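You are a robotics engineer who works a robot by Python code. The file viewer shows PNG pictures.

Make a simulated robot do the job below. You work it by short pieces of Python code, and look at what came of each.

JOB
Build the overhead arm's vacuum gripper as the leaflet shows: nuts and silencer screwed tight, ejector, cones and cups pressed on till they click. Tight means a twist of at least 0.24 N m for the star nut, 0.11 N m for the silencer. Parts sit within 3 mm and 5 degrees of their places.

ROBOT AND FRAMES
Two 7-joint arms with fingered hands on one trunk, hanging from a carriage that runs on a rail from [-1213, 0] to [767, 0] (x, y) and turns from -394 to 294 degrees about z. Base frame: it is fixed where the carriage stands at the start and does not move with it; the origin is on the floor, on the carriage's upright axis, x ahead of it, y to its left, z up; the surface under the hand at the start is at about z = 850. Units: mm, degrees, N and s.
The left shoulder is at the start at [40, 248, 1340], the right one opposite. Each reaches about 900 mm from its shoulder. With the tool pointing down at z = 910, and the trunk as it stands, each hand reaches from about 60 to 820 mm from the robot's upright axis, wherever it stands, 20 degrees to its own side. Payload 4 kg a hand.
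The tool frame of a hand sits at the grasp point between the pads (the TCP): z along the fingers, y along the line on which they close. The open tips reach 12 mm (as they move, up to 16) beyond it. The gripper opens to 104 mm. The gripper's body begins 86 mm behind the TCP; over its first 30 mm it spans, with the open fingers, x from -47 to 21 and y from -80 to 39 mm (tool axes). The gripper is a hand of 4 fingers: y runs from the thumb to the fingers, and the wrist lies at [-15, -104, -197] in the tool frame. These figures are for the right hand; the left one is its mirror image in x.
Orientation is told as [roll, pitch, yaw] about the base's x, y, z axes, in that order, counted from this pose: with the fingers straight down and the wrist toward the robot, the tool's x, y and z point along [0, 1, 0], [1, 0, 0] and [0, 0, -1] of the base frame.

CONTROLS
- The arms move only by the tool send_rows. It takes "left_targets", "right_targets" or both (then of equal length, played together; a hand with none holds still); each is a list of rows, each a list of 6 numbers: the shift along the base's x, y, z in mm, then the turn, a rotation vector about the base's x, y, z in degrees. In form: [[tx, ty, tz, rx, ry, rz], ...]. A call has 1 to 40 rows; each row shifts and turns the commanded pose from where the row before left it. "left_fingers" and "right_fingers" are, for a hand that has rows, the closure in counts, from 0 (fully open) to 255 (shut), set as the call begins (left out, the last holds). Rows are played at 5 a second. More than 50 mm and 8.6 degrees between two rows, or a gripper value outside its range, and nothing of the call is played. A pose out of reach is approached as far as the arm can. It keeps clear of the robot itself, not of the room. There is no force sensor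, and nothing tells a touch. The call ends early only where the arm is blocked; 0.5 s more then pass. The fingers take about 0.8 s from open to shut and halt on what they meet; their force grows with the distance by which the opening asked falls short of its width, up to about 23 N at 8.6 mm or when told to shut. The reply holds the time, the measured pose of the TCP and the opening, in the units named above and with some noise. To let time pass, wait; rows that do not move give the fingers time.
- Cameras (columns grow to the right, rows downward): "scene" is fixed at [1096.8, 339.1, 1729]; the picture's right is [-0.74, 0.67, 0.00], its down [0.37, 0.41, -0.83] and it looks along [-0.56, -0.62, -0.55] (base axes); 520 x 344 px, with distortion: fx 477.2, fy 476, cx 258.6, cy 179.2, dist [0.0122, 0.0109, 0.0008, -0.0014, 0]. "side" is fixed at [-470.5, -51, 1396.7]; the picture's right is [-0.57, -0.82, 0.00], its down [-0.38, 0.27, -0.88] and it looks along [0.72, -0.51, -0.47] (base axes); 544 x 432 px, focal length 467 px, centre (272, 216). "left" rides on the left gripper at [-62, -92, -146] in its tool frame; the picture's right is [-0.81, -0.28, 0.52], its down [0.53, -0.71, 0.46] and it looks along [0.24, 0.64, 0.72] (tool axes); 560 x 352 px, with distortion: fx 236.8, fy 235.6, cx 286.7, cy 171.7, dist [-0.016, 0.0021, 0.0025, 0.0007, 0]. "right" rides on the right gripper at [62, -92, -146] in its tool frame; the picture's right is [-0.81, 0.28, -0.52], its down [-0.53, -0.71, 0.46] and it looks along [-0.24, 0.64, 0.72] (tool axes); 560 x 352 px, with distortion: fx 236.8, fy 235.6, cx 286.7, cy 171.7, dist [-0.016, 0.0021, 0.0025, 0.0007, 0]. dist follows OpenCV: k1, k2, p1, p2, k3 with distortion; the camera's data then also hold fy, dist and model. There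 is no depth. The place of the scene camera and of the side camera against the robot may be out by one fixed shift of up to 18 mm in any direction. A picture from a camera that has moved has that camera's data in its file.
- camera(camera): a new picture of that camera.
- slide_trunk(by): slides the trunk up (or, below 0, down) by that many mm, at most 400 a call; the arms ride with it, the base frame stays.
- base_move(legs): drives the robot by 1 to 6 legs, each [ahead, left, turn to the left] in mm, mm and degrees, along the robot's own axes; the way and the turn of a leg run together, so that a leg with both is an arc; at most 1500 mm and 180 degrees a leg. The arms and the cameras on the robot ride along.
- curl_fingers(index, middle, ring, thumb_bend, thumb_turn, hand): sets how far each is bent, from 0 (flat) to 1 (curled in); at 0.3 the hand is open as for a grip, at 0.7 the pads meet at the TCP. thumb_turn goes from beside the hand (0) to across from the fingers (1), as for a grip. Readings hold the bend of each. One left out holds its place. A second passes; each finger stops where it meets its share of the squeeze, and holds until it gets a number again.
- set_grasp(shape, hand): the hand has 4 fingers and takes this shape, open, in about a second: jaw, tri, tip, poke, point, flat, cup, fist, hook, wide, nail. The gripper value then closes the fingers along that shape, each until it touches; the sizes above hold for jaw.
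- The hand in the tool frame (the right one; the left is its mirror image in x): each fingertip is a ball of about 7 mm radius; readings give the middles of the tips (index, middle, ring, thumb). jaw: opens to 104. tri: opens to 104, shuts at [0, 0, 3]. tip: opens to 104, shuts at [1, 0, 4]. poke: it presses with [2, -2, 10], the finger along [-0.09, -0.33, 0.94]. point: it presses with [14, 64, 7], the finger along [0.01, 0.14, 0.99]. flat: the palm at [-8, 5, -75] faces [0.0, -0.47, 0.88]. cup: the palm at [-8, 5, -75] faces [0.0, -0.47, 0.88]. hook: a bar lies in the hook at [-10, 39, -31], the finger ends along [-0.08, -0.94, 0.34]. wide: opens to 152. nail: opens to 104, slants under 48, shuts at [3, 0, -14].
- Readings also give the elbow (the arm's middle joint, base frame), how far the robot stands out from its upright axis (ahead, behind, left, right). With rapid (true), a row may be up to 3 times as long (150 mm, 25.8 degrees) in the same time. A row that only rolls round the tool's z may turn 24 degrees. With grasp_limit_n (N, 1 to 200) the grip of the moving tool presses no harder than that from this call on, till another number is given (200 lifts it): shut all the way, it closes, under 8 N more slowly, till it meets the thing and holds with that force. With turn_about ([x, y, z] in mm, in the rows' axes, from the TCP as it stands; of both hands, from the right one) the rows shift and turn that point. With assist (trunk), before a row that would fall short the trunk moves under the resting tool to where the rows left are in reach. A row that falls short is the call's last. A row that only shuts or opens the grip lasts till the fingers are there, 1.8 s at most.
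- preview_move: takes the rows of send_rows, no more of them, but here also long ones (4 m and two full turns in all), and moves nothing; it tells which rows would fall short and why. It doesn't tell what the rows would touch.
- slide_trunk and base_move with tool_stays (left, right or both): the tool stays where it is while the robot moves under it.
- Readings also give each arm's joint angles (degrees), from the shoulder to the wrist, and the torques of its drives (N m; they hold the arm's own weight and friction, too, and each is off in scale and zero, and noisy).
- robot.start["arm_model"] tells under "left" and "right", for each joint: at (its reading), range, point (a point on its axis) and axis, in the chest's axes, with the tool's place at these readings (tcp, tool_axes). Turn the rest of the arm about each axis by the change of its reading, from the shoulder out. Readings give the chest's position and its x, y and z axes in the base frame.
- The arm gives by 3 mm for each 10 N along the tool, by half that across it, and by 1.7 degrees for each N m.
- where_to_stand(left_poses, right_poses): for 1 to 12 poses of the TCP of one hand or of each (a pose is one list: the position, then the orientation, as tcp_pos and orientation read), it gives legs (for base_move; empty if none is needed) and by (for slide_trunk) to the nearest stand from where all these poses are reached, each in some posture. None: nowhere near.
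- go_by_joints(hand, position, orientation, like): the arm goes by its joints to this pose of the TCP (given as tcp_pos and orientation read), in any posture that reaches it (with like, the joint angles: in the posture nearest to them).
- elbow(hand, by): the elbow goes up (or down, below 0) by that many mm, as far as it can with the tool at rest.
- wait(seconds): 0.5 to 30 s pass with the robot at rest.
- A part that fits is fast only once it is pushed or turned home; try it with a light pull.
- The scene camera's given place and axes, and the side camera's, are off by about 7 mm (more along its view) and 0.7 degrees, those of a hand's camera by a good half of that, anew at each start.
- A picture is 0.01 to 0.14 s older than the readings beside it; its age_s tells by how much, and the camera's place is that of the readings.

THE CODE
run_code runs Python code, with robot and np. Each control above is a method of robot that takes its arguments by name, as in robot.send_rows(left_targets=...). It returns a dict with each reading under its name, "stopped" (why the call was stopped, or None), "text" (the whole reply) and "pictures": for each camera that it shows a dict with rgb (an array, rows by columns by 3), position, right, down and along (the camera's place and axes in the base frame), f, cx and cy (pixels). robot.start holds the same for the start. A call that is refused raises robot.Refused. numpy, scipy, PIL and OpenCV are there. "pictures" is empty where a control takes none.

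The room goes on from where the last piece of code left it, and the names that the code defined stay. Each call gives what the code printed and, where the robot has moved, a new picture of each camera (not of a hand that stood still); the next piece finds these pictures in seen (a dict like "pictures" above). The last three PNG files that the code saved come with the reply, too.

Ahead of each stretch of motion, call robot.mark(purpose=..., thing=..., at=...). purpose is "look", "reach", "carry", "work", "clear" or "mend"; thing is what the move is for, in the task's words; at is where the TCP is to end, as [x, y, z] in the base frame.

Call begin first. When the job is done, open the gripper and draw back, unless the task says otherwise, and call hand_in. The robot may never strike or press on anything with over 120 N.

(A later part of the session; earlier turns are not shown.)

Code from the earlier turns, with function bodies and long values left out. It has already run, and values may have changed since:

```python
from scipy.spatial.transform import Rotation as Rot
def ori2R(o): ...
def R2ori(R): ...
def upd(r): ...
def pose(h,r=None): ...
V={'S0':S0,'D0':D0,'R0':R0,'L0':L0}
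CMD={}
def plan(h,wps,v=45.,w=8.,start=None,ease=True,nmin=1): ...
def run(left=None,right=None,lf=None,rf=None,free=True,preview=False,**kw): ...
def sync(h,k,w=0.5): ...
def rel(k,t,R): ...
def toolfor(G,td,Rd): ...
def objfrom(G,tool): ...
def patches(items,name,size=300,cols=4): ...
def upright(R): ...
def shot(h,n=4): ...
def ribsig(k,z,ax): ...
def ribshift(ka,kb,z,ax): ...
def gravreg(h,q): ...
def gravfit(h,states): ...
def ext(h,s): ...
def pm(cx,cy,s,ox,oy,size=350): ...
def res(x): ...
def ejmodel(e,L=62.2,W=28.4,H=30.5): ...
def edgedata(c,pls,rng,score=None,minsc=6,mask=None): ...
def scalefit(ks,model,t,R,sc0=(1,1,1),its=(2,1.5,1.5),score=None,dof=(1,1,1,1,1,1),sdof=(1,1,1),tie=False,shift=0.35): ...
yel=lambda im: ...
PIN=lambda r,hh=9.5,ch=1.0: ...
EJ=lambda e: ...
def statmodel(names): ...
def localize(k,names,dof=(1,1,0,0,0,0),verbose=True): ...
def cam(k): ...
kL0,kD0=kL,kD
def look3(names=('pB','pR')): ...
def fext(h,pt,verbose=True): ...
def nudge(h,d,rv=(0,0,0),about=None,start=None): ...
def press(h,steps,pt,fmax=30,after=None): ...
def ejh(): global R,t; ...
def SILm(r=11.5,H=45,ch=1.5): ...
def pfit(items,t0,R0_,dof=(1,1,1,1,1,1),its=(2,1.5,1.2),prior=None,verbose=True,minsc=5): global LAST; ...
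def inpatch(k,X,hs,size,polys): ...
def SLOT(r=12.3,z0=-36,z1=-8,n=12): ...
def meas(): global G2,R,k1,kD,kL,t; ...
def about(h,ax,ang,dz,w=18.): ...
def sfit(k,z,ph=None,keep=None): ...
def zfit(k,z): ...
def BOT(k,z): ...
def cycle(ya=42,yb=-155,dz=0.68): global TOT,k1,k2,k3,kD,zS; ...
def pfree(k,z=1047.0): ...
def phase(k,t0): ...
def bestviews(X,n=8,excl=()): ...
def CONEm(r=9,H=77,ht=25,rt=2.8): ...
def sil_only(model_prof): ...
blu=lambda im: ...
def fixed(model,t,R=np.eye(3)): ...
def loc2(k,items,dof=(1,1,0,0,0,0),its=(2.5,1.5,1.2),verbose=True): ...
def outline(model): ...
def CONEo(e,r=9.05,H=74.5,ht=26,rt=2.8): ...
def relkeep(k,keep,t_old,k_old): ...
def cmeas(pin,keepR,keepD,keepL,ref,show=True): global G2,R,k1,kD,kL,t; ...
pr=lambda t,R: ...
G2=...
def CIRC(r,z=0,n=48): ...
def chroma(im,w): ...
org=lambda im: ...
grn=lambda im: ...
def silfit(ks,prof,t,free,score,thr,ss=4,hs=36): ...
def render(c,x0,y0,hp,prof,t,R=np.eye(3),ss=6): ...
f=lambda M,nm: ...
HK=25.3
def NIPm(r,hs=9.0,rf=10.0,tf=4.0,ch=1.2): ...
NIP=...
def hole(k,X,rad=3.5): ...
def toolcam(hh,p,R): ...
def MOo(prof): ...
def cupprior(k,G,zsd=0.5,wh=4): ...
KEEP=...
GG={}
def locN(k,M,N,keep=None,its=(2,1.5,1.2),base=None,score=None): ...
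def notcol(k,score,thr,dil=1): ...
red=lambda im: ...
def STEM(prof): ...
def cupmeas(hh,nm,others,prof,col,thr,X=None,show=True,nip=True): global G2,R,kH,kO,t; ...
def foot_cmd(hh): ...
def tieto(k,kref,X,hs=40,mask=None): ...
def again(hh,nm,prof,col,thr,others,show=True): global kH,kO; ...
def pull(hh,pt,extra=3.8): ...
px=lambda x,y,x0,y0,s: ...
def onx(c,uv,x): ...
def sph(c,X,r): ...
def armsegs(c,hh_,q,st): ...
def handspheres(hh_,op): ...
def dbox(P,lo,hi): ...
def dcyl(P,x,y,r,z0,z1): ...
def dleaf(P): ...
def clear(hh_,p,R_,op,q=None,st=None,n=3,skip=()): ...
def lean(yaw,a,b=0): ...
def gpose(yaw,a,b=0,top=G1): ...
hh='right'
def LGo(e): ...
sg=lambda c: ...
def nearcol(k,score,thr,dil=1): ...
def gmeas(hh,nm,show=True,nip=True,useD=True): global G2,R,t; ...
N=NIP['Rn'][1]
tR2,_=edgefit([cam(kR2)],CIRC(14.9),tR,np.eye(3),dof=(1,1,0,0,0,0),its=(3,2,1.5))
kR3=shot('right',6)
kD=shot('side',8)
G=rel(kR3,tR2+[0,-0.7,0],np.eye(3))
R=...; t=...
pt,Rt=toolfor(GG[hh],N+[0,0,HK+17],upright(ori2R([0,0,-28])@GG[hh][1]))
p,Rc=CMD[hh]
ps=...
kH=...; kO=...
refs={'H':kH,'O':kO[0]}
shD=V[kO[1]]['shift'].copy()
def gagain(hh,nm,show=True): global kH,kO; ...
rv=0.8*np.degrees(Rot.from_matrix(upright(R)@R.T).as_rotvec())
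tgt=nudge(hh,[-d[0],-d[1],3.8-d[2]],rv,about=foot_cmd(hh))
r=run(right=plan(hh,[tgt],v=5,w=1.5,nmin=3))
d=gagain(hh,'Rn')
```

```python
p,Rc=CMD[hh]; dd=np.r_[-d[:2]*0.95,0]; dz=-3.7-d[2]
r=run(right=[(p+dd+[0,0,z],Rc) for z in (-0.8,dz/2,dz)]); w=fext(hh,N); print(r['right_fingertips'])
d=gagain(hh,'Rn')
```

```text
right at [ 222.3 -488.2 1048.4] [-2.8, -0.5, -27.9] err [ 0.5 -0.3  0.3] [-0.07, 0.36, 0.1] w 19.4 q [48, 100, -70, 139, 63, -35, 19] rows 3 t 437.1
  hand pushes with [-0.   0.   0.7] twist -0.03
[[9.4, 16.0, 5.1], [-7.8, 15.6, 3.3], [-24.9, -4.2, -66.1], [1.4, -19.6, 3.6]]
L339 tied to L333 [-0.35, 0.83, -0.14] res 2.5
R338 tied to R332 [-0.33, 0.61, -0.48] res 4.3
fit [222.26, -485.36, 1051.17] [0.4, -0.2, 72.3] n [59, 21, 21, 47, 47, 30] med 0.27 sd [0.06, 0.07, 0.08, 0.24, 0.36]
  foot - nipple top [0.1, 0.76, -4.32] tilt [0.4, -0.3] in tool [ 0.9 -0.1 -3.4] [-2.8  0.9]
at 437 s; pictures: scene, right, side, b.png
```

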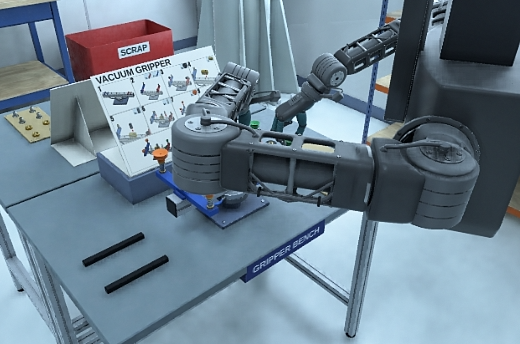

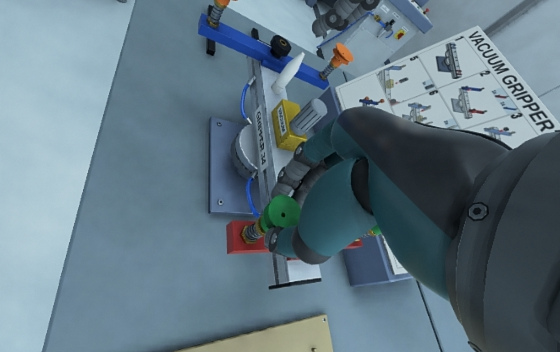

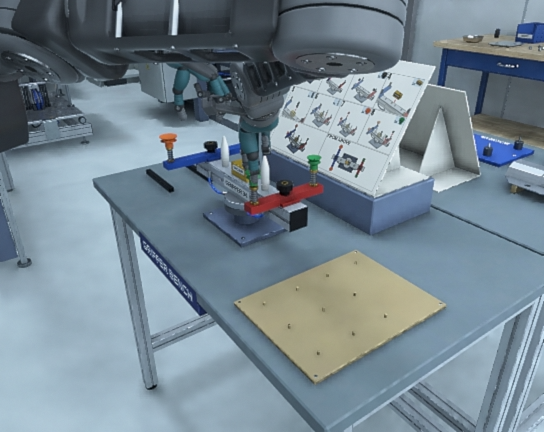

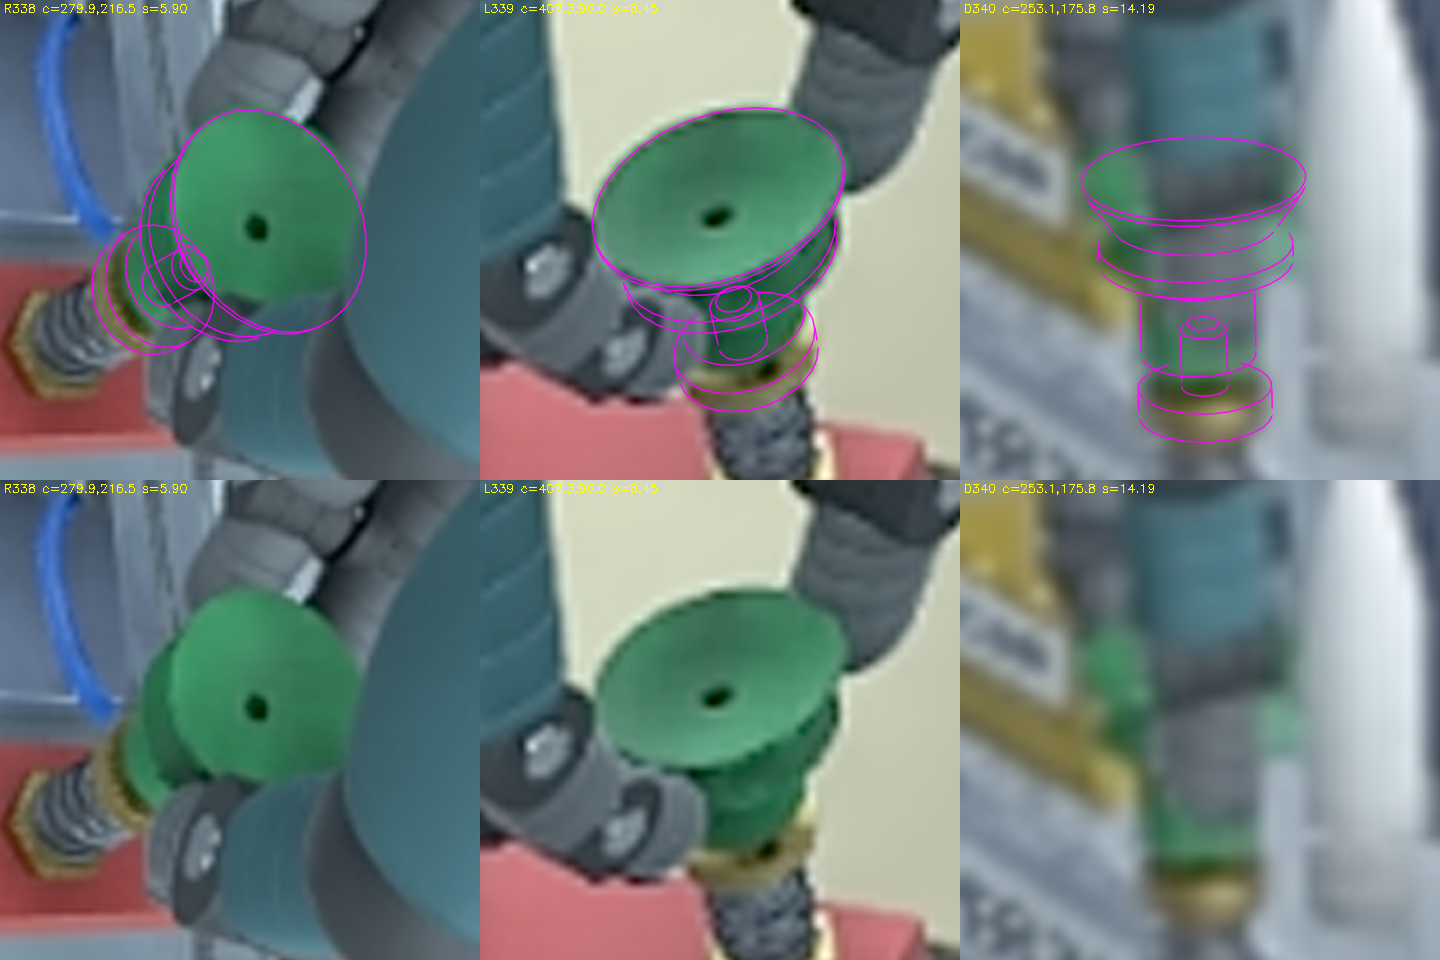

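```python
robot.mark(purpose='work',thing='green cup',at=(CMD[hh][0]+[0,0,-4]).tolist())
press(hh,[6,4.5,4,3],N,fmax=14)
d=gagain(hh,'Rn',show=False)
if d[2]<-7.3: w=pull(hh,N,4.5)
d=gagain(hh,'Rn')
```

```text
right at [ 223.6 -488.2 1044.3] [-2.8, -0.5, -27.9] err [ 1.8 -0.3  2.2] [-0.07, 0.36, 0.1] w 19.7 q [48, 100, -70, 138, 62, -35, 20] rows 2 t 438.0
  hand pushes with [ 0.2  0.3 -1.9] twist 0.09
  tips [[9.4, 16.0, 5.1], [-8.3, 16.0, 2.6], [-24.9, -4.2, -66.1], [1.4, -19.6, 3.6]]
right at [ 221.9 -487.9 1043.2] [-2.8, -0.6, -27.9] err [ 0.1 -0.   5.6] [-0.12, 0.28, 0.1] w 19.5 q [48, 100, -70, 138, 62, -34, 20] rows 2 t 438.8
  hand pushes with [  2.2  -2.5 -11.5] twist -0.08
  tips [[8.2, 16.3, 4.9], [-8.3, 16.0, 2.6], [-24.9, -4.2, -66.1], [1.4, -19.6, 3.6]]
right at [ 222.9 -486.7 1043.3] [-2.7, -0.7, -27.9] err [1.1 1.2 9.7] [-0.08, 0.14, 0.1] w 19.9 q [48, 100, -70, 138, 62, -34, 20] rows 2 t 439.7
  hand pushes with [  1.9  -3.9 -16.5] twist 0.11
  tips [[8.0, 14.1, 3.0], [-10.0, 14.1, 3.3], [-24.9, -4.2, -66.1], [-0.9, -20.3, 1.7]]
L342 tied to L333 [-1.43, 0.35, 0.81] res 5.6
R341 tied to R332 [-0.3, 0.56, -0.44] res 4.7
fit [222.13, -486.19, 1047.29] [0.4, -1.4, 72.2] n [55, 21, 21, 46, 46, 19] med 0.3 sd [0.08, 0.07, 0.11, 0.23, 0.36]
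  foot - nipple top [0.16, 0.44, -8.21] tilt [-0.1, -1.4] in tool [-0.2 -0.4 -4.5] [-4.   1.3]
right at [ 222.1 -488.4 1048.2] [-2.6, -0.5, -28.0] err [ 0.3 -0.5  0.4] [0.11, 0.27, 0.0] w 19.2 q [48, 100, -69, 139, 64, -35, 19] rows 4 t 441.1
  hand pushes with [-1.1 -0.5  3. ] twist 0.01
[[9.7, 16.0, 3.9], [-9.3, 14.1, 3.3], [-24.9, -4.2, -66.1], [0.0, -20.6, 2.8]]
L345 tied to L333 [-1.36, 0.38, 0.75] res 3.2
R344 tied to R332 [-0.52, 0.39, -0.42] res 4.1
fit [222.06, -487.01, 1051.81] [0.3, -2.6, 72.2] n [61, 20, 20, 48, 48, 31] med 0.29 sd [0.06, 0.07, 0.1, 0.24, 0.39]
  foot - nipple top [0.31, 0.13, -3.66] tilt [-0.6, -2.6] in tool [ 0.3 -0.2 -3.9] [-5.1  1.2]
at 441 s; pictures: scene, side, b.png
```

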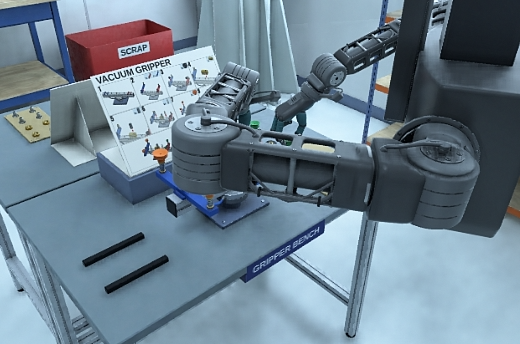

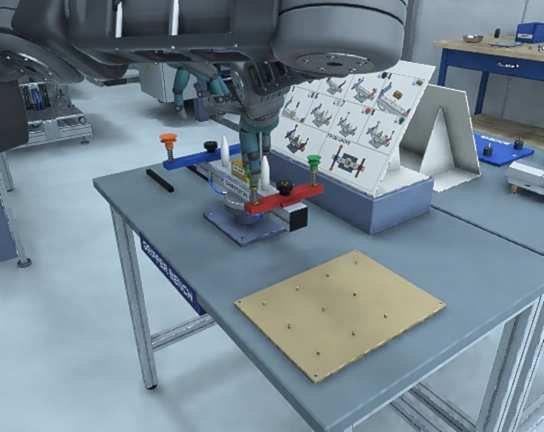

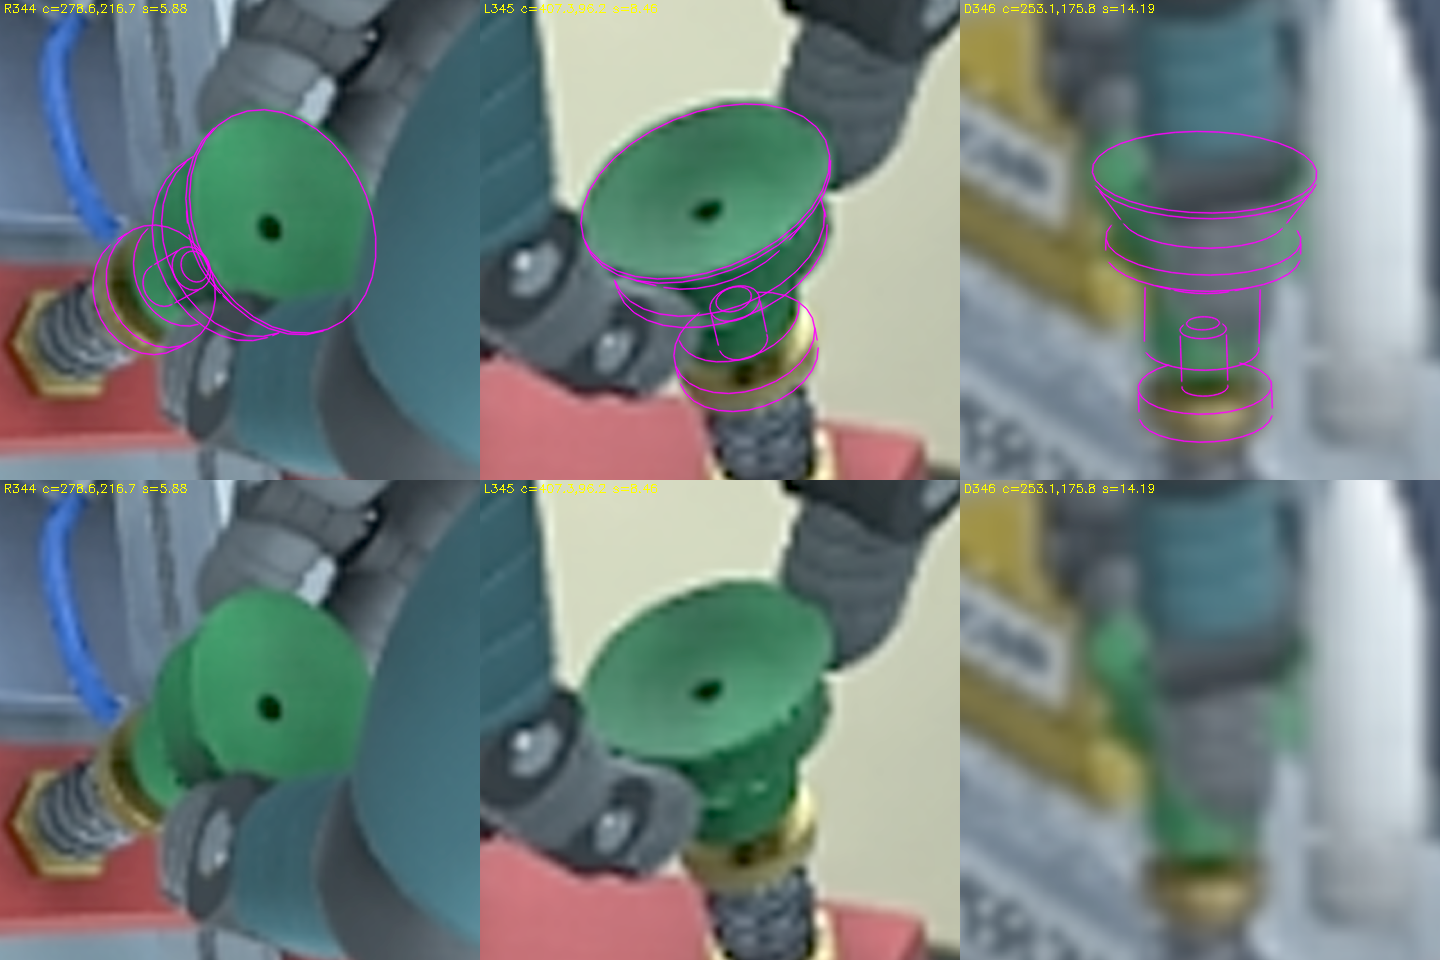

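```python
GG[hh]=G2
p,Rc=CMD[hh]
robot.mark(purpose='mend',thing='green cup',at=(p+[0,0,8]).tolist())
r=run(right=[(p+[0,0,z],Rc) for z in (2.5,5.5,8.5)]); fext(hh,N); print(r['right_fingertips'])
d=gagain(hh,'Rn'); GG[hh]=G2
```

```text
right at [ 222.2 -487.5 1058.4] [-2.7, -0.6, -28.1] err [0.4 0.4 2.1] [-0.03, 0.23, -0.1] w 20.0 q [48, 101, -68, 139, 66, -36, 18] rows 3 t 442.1
  hand pushes with [-1.7  1.4  3.4] twist 0.11
[[8.1, 15.3, 4.0], [-9.3, 14.1, 3.3], [-24.9, -4.2, -66.1], [0.0, -20.6, 2.8]]
L348 tied to L333 [-1.27, 0.38, 0.69] res 1.7
R347 tied to R332 [-0.84, 0.07, -0.34] res 3.5
fit [221.98, -487.18, 1060.83] [0.4, -1.2, 72.1] n [61, 17, 17, 48, 48, 31] med 0.25 sd [0.07, 0.07, 0.09, 0.24, 0.35]
  foot - nipple top [-0.05, -0.63, 5.33] tilt [0.1, -1.3] in tool [ 0.2  0.2 -3.2] [-3.8  1.1]
at 442 s; pictures: scene, right, side, b.png
```

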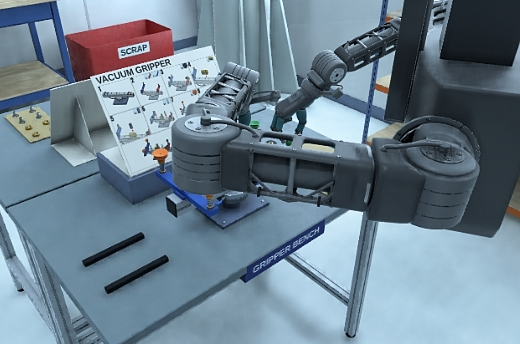

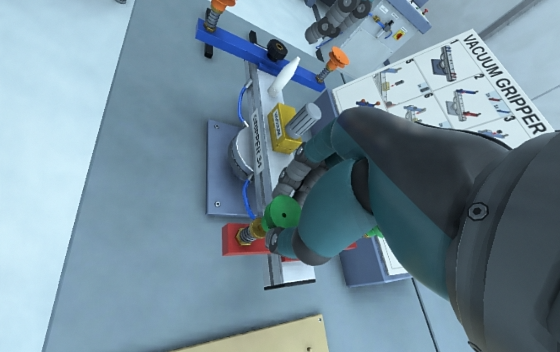

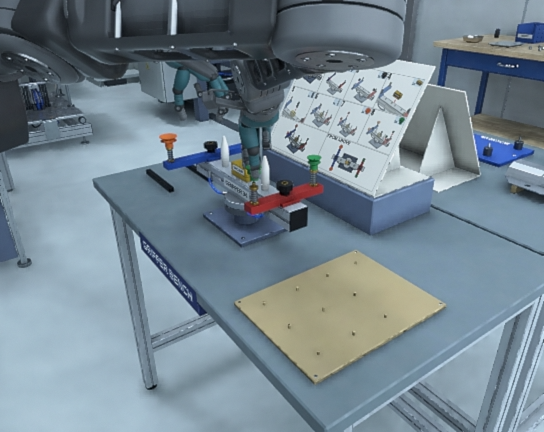

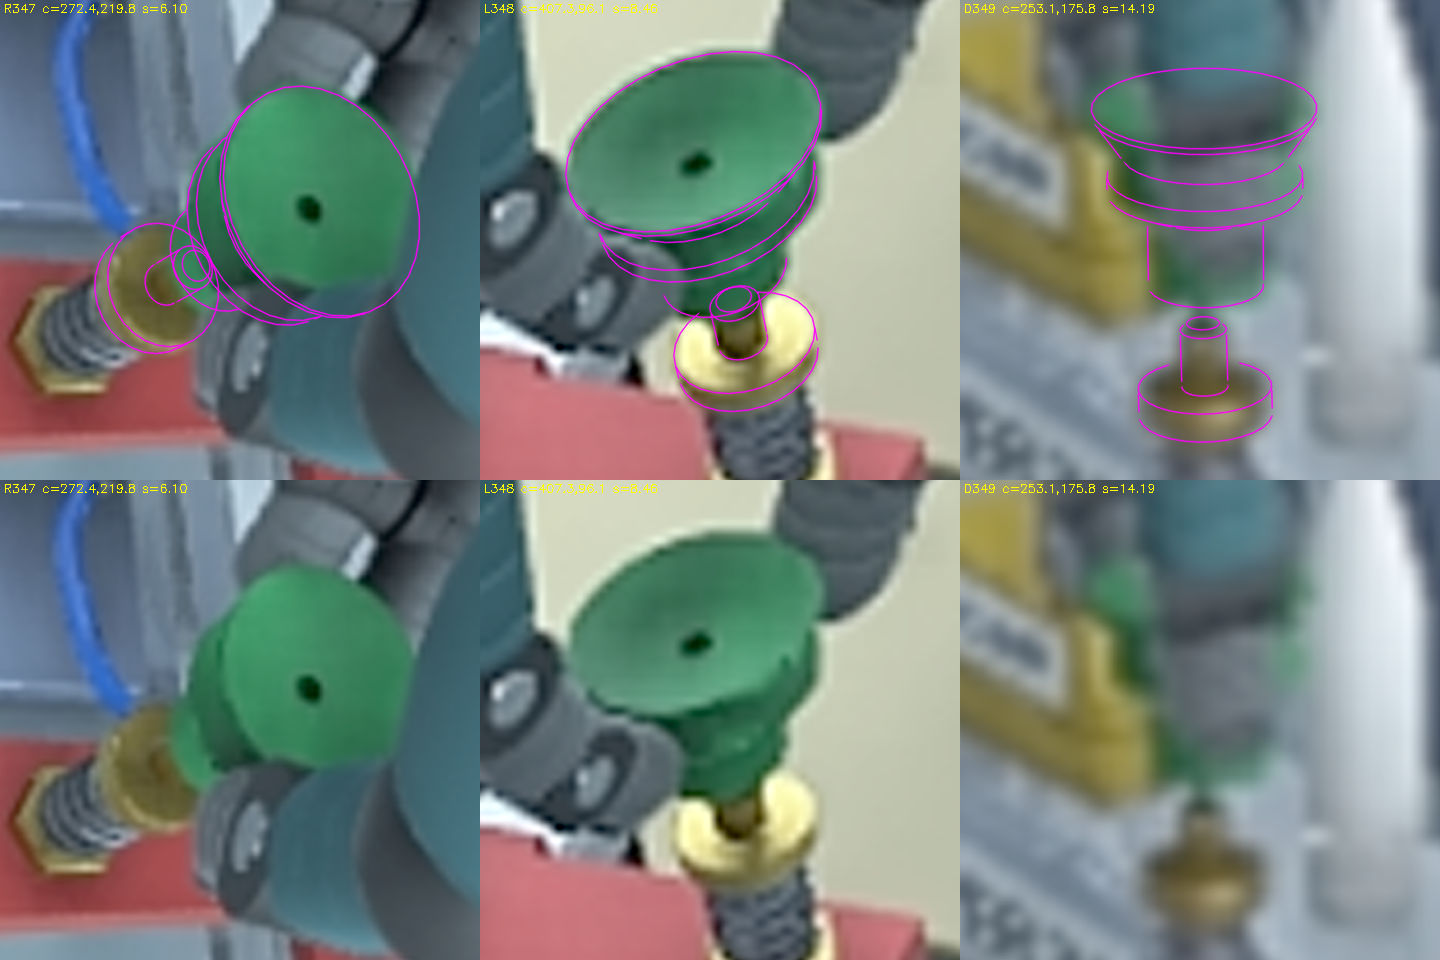

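```python
rv=0.9*np.degrees(Rot.from_matrix(upright(R)@R.T).as_rotvec())
a=nudge(hh,[-d[0],-d[1],-1.5],rv,about=foot_cmd(hh))
robot.mark(purpose='mend',thing='green cup',at=(a[0]+[0,0,-12]).tolist())
r=run(right=[a,(a[0]+[0,0,-2],a[1]),(a[0]+[0,0,-4.5],a[1]),(a[0]+[0,0,-7],a[1])]); w=fext(hh,N)
d=gagain(hh,'Rn',show=False)
if d[2]<-1.5 and w[2]>-4:
    press(hh,[6.5,5,4,3,2.5],N,fmax=19)
d=gagain(hh,'Rn')
```

```text
right at [ 222.7 -486.8 1047.9] [-3.4, -1.4, -28.0] err [0.9 0.  0.1] [0.12, -0.1, -0.01] w 20.0 q [48, 101, -70, 140, 61, -34, 21] rows 4 t 443.3
  hand pushes with [-0.   0.2  0.5] twist -0.06
L351 tied to L333 [-1.27, 0.35, 0.7] res 2.1
R350 tied to R332 [-0.64, 0.31, -0.39] res 4.4
fit [221.94, -485.19, 1051.99] [0.4, -0.1, 72.2] n [60, 19, 19, 47, 47, 31] med 0.3 sd [0.06, 0.07, 0.09, 0.22, 0.38]
  foot - nipple top [-0.2, 0.91, -3.51] tilt [0.3, -0.2] in tool [ 0.5 -0.2 -3.8] [-3.5  1.8]
right at [ 221.  -487.7 1043.8] [-3.5, -1.4, -28.0] err [-0.8 -0.9  2.5] [0.03, -0.05, -0.01] w 19.7 q [47, 100, -70, 139, 60, -34, 22] rows 2 t 444.2
  hand pushes with [-1.   1.2 -0.5] twist 0.09
  tips [[8.6, 15.5, 4.2], [-8.7, 15.2, 3.9], [-24.9, -4.2, -66.1], [0.0, -20.6, 2.8]]
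right at [ 222.1 -488.9 1042.7] [-3.5, -1.7, -28.0] err [ 0.3 -2.1  6.4] [-0.11, -0.31, -0.01] w 19.6 q [47, 100, -70, 139, 59, -33, 22] rows 2 t 445.0
  hand pushes with [  0.9  -1.4 -11.9] twist 0.03
  tips [[8.3, 15.1, 3.2], [-9.2, 13.5, 3.0], [-24.9, -4.2, -66.1], [-0.4, -20.0, 2.3]]
right at [ 222.6 -487.1 1041.7] [-3.5, -1.7, -28.0] err [ 0.8 -0.3  9.4] [-0.11, -0.31, -0.01] w 19.9 q [47, 100, -71, 139, 59, -33, 22] rows 2 t 445.6
  hand pushes with [  1.2  -2.1 -17.7] twist -0.01
  tips [[8.3, 15.1, 3.2], [-9.2, 13.5, 3.0], [-24.9, -4.2, -66.1], [-0.4, -20.0, 2.3]]
right at [ 224.  -487.8 1039.9] [-3.5, -1.6, -28.0] err [ 2.2 -1.  10.6] [-0.07, -0.23, -0.01] w 20.8 q [47, 100, -71, 139, 58, -33, 22] rows 2 t 446.4
  hand pushes with [  3.7  -4.8 -24.6] twist -0.0
  tips [[8.3, 15.1, 3.2], [-9.7, 13.6, 1.3], [-24.9, -4.2, -66.1], [-0.4, -20.0, 2.3]]
L354 tied to L333 [-1.49, 0.66, 0.71] res 5.9
R353 tied to R332 [-0.7, 0.43, -0.46] res 5.5
fit [221.84, -486.09, 1047.43] [-0.0, -1.5, 72.2] n [54, 18, 18, 47, 47, 14] med 0.23 sd [0.06, 0.06, 0.08, 0.22, 0.33]
  foot - nipple top [0.06, 0.55, -8.06] tilt [-0.5, -1.4] in tool [-0.2 -1.1 -7.1] [-5.   1.8]
at 446 s; pictures: scene, right, side, b.png
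```

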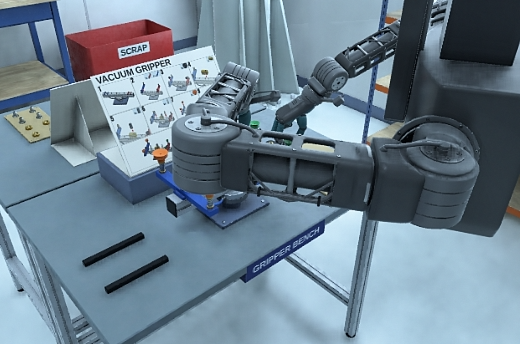

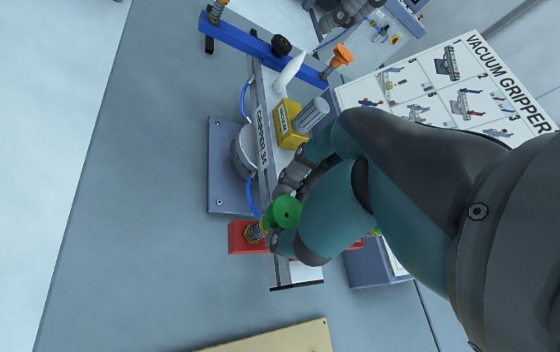

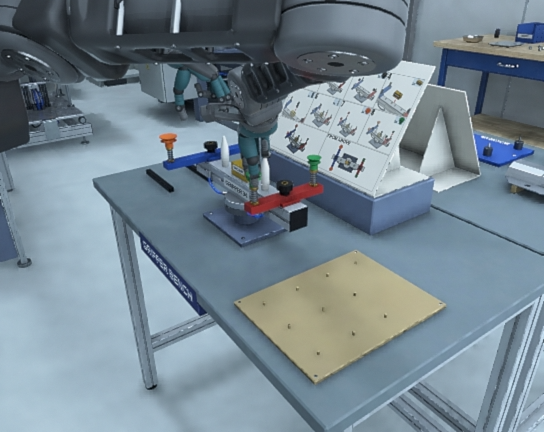

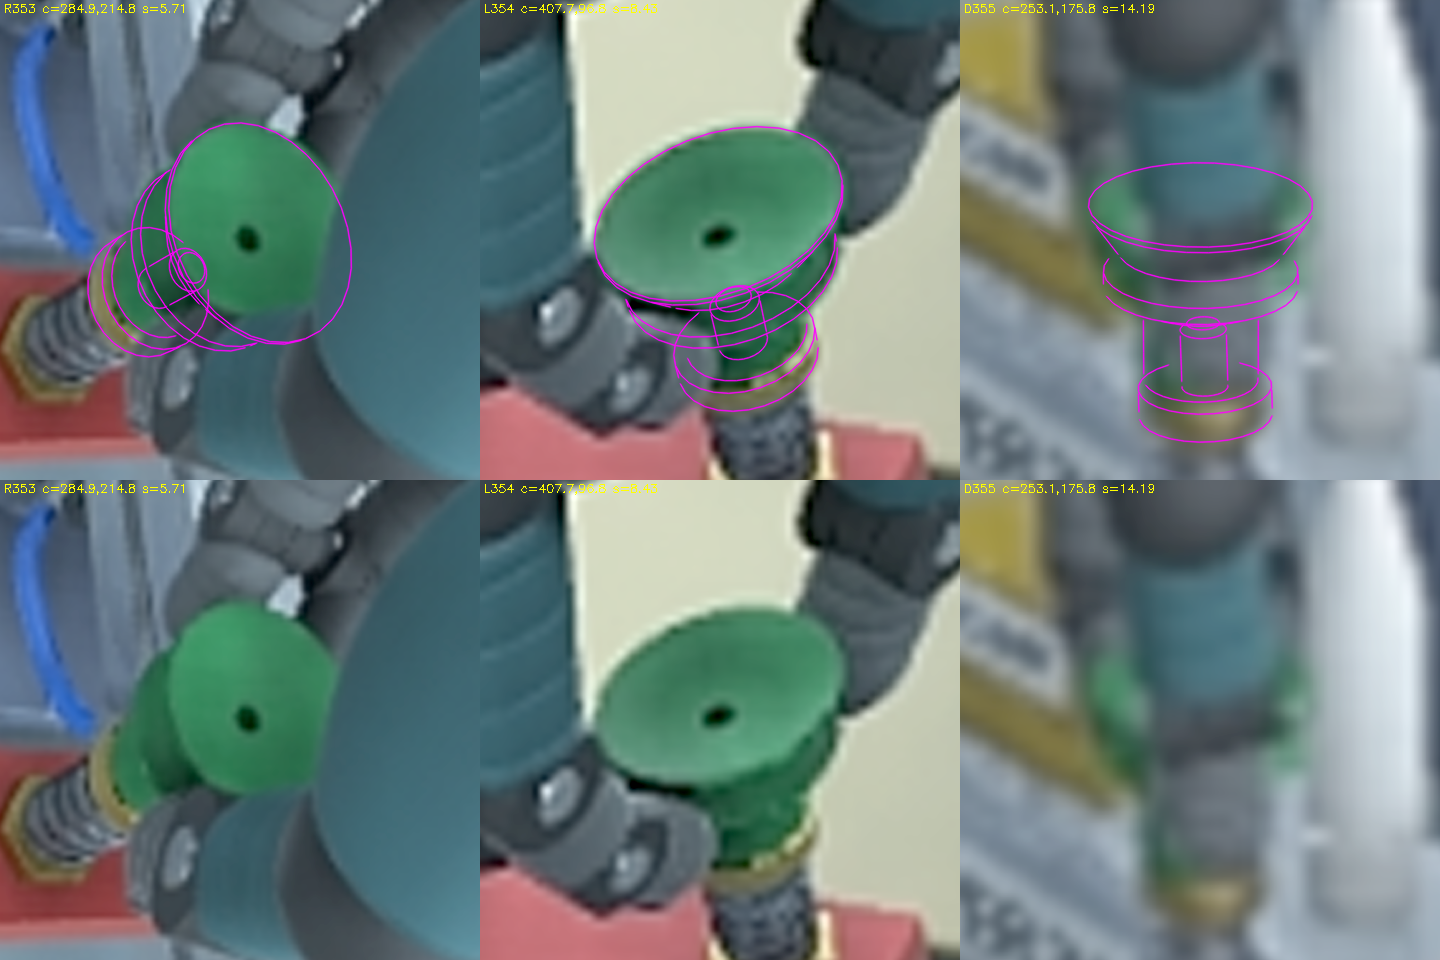

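```python
robot.mark(purpose='work',thing='green cup',at=(pose(hh)[0]).tolist())
GG[hh]=G2
w=pull(hh,N,6.0)
d=gagain(hh,'Rn')
```

```text
right at [ 221.3 -485.8 1047.3] [-3.3, -1.4, -28.1] err [-0.5  1.   1.4] [0.2, -0.14, -0.11] w 19.0 q [47, 101, -70, 139, 60, -34, 21] rows 4 t 447.7
  hand pushes with [-2.6  2.5  4.7] twist 0.1
[[9.1, 15.7, 3.0], [-8.9, 14.3, 4.1], [-24.9, -4.2, -66.1], [0.5, -19.2, 2.8]]
L357 tied to L333 [-0.44, 1.57, -0.39] res 4.5
R356 tied to R332 [0.3, 0.19, -0.07] res 4.7
fit [222.37, -485.84, 1051.98] [0.7, -1.9, 72.1] n [57, 21, 21, 47, 47, 28] med 0.28 sd [0.06, 0.06, 0.09, 0.21, 0.35]
  foot - nipple top [0.31, 1.05, -3.5] tilt [0.1, -2.0] in tool [ 0.1  0.6 -4.6] [-5.1  2.4]
at 448 s; pictures: scene, right, side, b.png
```

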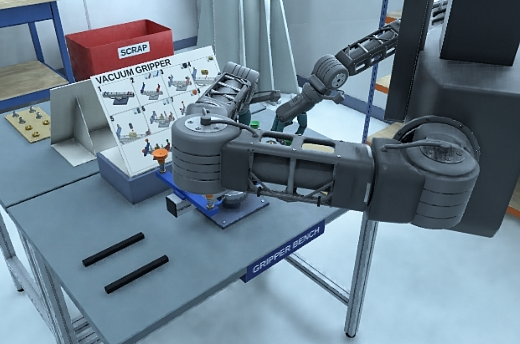

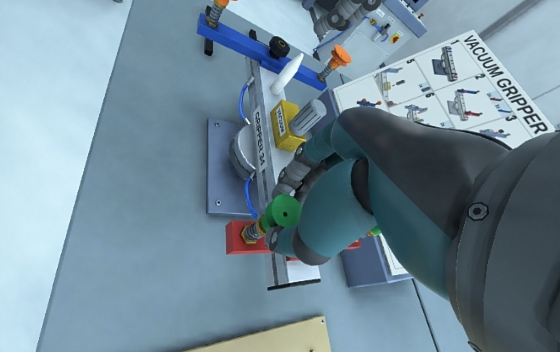

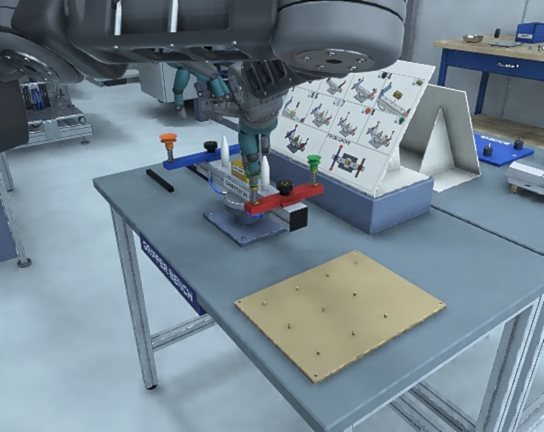

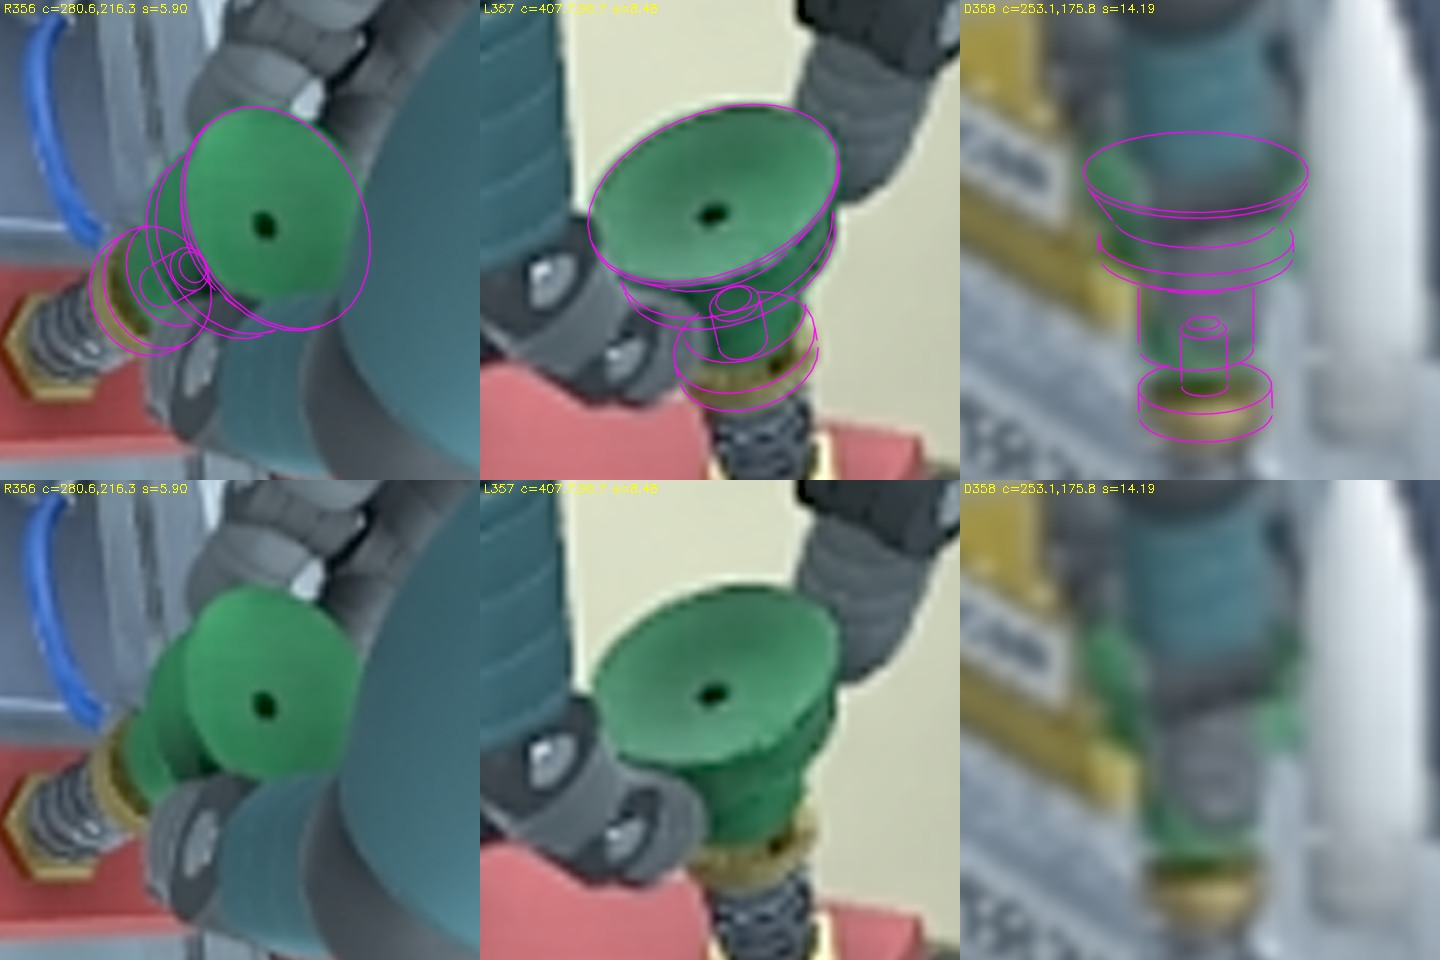

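```python
GG[hh]=G2
p,Rc=CMD[hh]
robot.mark(purpose='mend',thing='green cup',at=(p+[0,0,9]).tolist())
r=run(right=[(p+[0,0,z],Rc) for z in (3,6.5,9.5)]); fext(hh,N)
d=gagain(hh,'Rn',show=False); GG[hh]=G2
rv=0.9*np.degrees(Rot.from_matrix(upright(R)@R.T).as_rotvec())
a=nudge(hh,[-d[0],-d[1]+0.2,-1.5],rv,about=foot_cmd(hh)); dz=-3.5-(d[2]-1.5)
robot.mark(purpose='mend',thing='green cup',at=(a[0]+[0,0,dz-4.5]).tolist())
r=run(right=[a]+[(a[0]+[0,0,dz*f],a[1]) for f in (0.3,0.65,1)]); w=fext(hh,N)
d=gagain(hh,'Rn',show=False)
if d[2]<-1.5 and w[2]>-4:
    def aft():
        global d
        d=gagain(hh,'Rn',show=False)
    press(hh,[4,2,2,2,3,3],N,fmax=15,after=aft)
d=gagain(hh,'Rn')
```

```text
right at [ 223.  -486.2 1055.9] [-3.3, -1.4, -28.0] err [1.2 0.6 0.5] [0.2, -0.14, -0.01] w 19.4 q [53, 101, -74, 140, 62, -36, 19] rows 3 t 448.6
  hand pushes with [-1.   0.8  2.1] twist 0.17
L360 tied to L333 [-0.24, 1.69, -0.59] res 2.0
R359 tied to R332 [0.41, -0.05, 0.07] res 3.7
fit [222.62, -484.68, 1061.23] [1.3, -2.1, 72.1] n [59, 20, 20, 48, 48, 20] med 0.24 sd [0.05, 0.06, 0.08, 0.19, 0.27]
  foot - nipple top [0.37, 2.36, 5.75] tilt [0.6, -2.4] in tool [ 0.7 -0.3 -6.1] [-5.2  2.9]
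right at [ 221.8 -488.4 1047.2] [-5.2, -2.5, -27.9] err [ 0.6 -0.1  1. ] [0.13, 0.28, 0.02] w 19.3 q [52, 101, -76, 140, 56, -34, 23] rows 4 t 449.9
  hand pushes with [ 0.2 -0.4  0.1] twist 0.01
L363 tied to L333 [-0.95, 1.49, -0.02] res 2.9
R362 tied to R332 [-0.14, 0.43, -0.31] res 5.0
fit [221.4, -485.89, 1052.58] [-1.9, -0.5, 72.2] n [60, 17, 17, 45, 45, 20] med 0.22 sd [0.05, 0.06, 0.08, 0.21, 0.28]
  foot - nipple top [0.26, 0.05, -2.9] tilt [-2.0, 0.1] in tool [ 0.6 -0.6 -5.6] [-5.9  0.7]
right at [ 221.8 -487.  1043.9] [-5.3, -2.5, -27.9] err [0.6 1.3 1.7] [0.05, 0.33, 0.02] w 19.4 q [52, 100, -76, 140, 54, -34, 24] rows 2 t 450.8
  hand pushes with [ 0.5 -0.5 -1.4] twist 0.01
  tips [[9.1, 15.7, 3.0], [-9.1, 13.6, 2.8], [-24.9, -4.2, -66.1], [1.8, -19.5, 2.5]]
L366 tied to L333 [-0.82, 1.6, -0.15] res 2.6
R365 tied to R332 [0.62, 1.06, -0.46] res 5.3
fit [221.84, -485.55, 1048.72] [-0.9, -0.0, 72.1] n [56, 14, 14, 46, 46, 15] med 0.2 sd [0.06, 0.06, 0.08, 0.23, 0.33]
  foot - nipple top [0.21, 0.35, -6.78] tilt [-0.8, 0.2] in tool [ 0.5 -0.1 -5.3] [-5.5  1.6]
right at [ 222.6 -485.9 1041.7] [-5.4, -2.7, -27.8] err [1.4 2.4 1.5] [-0.14, 0.2, 0.11] w 20.0 q [52, 100, -76, 140, 54, -33, 24] rows 1 t 451.6
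  hand pushes with [-1.1 -0.4 -0.9] twist 0.04
  tips [[9.1, 16.4, 2.5], [-9.9, 14.5, 3.0], [-24.9, -4.2, -66.1], [1.1, -19.6, 2.7]]
L369 tied to L333 [-0.74, 1.49, -0.16] res 4.8
R368 tied to R332 [-0.88, -0.18, -0.13] res 5.8
fit [221.9, -485.96, 1047.43] [-1.2, -1.3, 72.2] n [59, 18, 18, 46, 46, 15] med 0.24 sd [0.06, 0.07, 0.08, 0.28, 0.32]
  foot - nipple top [0.56, 0.42, -8.06] tilt [-1.5, -0.8] in tool [ 0.4  0.2 -5.7] [-6.7  1.8]
right at [ 222.5 -485.4 1041.4] [-5.3, -3.0, -27.8] err [1.3 2.9 3.2] [-0.19, -0.11, 0.12] w 19.9 q [52, 101, -76, 140, 53, -33, 24] rows 1 t 452.0
  hand pushes with [ 0.5 -2.8 -7.3] twist -0.09
  tips [[9.0, 16.2, 3.4], [-10.5, 14.8, 2.4], [-24.9, -4.2, -66.1], [1.1, -19.6, 2.7]]
L372 tied to L333 [-0.81, 1.7, -0.2] res 3.4
R371 tied to R332 [-0.74, 0.35, -0.41] res 6.5
fit [221.79, -486.12, 1047.23] [-0.9, -2.0, 72.3] n [58, 21, 21, 45, 45, 16] med 0.25 sd [0.06, 0.06, 0.08, 0.24, 0.3]
  foot - nipple top [0.45, 0.58, -8.25] tilt [-1.5, -1.6] in tool [-0.2  0.6 -5.9] [-7.3  2.3]
right at [ 221.4 -487.1 1042.1] [-5.3, -3.0, -27.8] err [0.2 1.2 5.9] [-0.19, -0.11, 0.12] w 20.0 q [52, 101, -76, 140, 53, -32, 24] rows 1 t 452.4
  hand pushes with [-0.4 -2.3 -9.3] twist 0.01
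  tips [[9.0, 16.2, 3.4], [-10.5, 14.8, 2.4], [-24.9, -4.2, -66.1], [1.1, -19.6, 2.7]]
L375 tied to L333 [-0.79, 1.7, -0.22] res 4.7
R374 tied to R332 [-0.09, 1.19, -0.74] res 6.8
fit [221.87, -486.08, 1047.45] [0.6, -1.9, 72.3] n [59, 16, 16, 47, 47, 15] med 0.28 sd [0.06, 0.07, 0.08, 0.28, 0.33]
  foot - nipple top [-0.12, 0.78, -8.04] tilt [-0.0, -2.0] in tool [-0.2  0.6 -6.2] [-7.   3.8]
right at [ 222.9 -487.2 1040.3] [-5.3, -3.1, -27.8] err [1.7 1.1 7.1] [-0.23, -0.2, 0.12] w 19.6 q [52, 100, -77, 140, 53, -32, 25] rows 2 t 453.1
  hand pushes with [ -0.   -2.8 -15.3] twist 0.04
  tips [[9.1, 15.9, 3.3], [-9.7, 14.2, 2.9], [-24.9, -4.2, -66.1], [1.1, -19.6, 2.7]]
L378 tied to L333 [-1.15, 1.98, -0.09] res 5.9
R377 tied to R332 [-0.38, -0.15, 0.01] res 6.6
fit [221.84, -485.93, 1047.31] [-0.1, -1.8, 72.3] n [59, 19, 19, 45, 45, 17] med 0.27 sd [0.06, 0.06, 0.08, 0.25, 0.3]
  foot - nipple top [0.15, 0.82, -8.18] tilt [-0.7, -1.7] in tool [ 0.2 -0.3 -7.6] [-7.1  3.2]
L381 tied to L333 [-1.16, 1.98, -0.09] res 5.8
R380 tied to R332 [-0.38, -0.14, 0.0] res 6.6
fit [221.83, -485.93, 1047.27] [-0.2, -1.9, 72.3] n [59, 19, 19, 45, 45, 15] med 0.29 sd [0.06, 0.06, 0.09, 0.25, 0.3]
  foot - nipple top [0.2, 0.86, -8.22] tilt [-0.8, -1.8] in tool [ 0.2 -0.3 -7.6] [-7.2  3.1]
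at 453 s; pictures: scene, right, side, b.png
```

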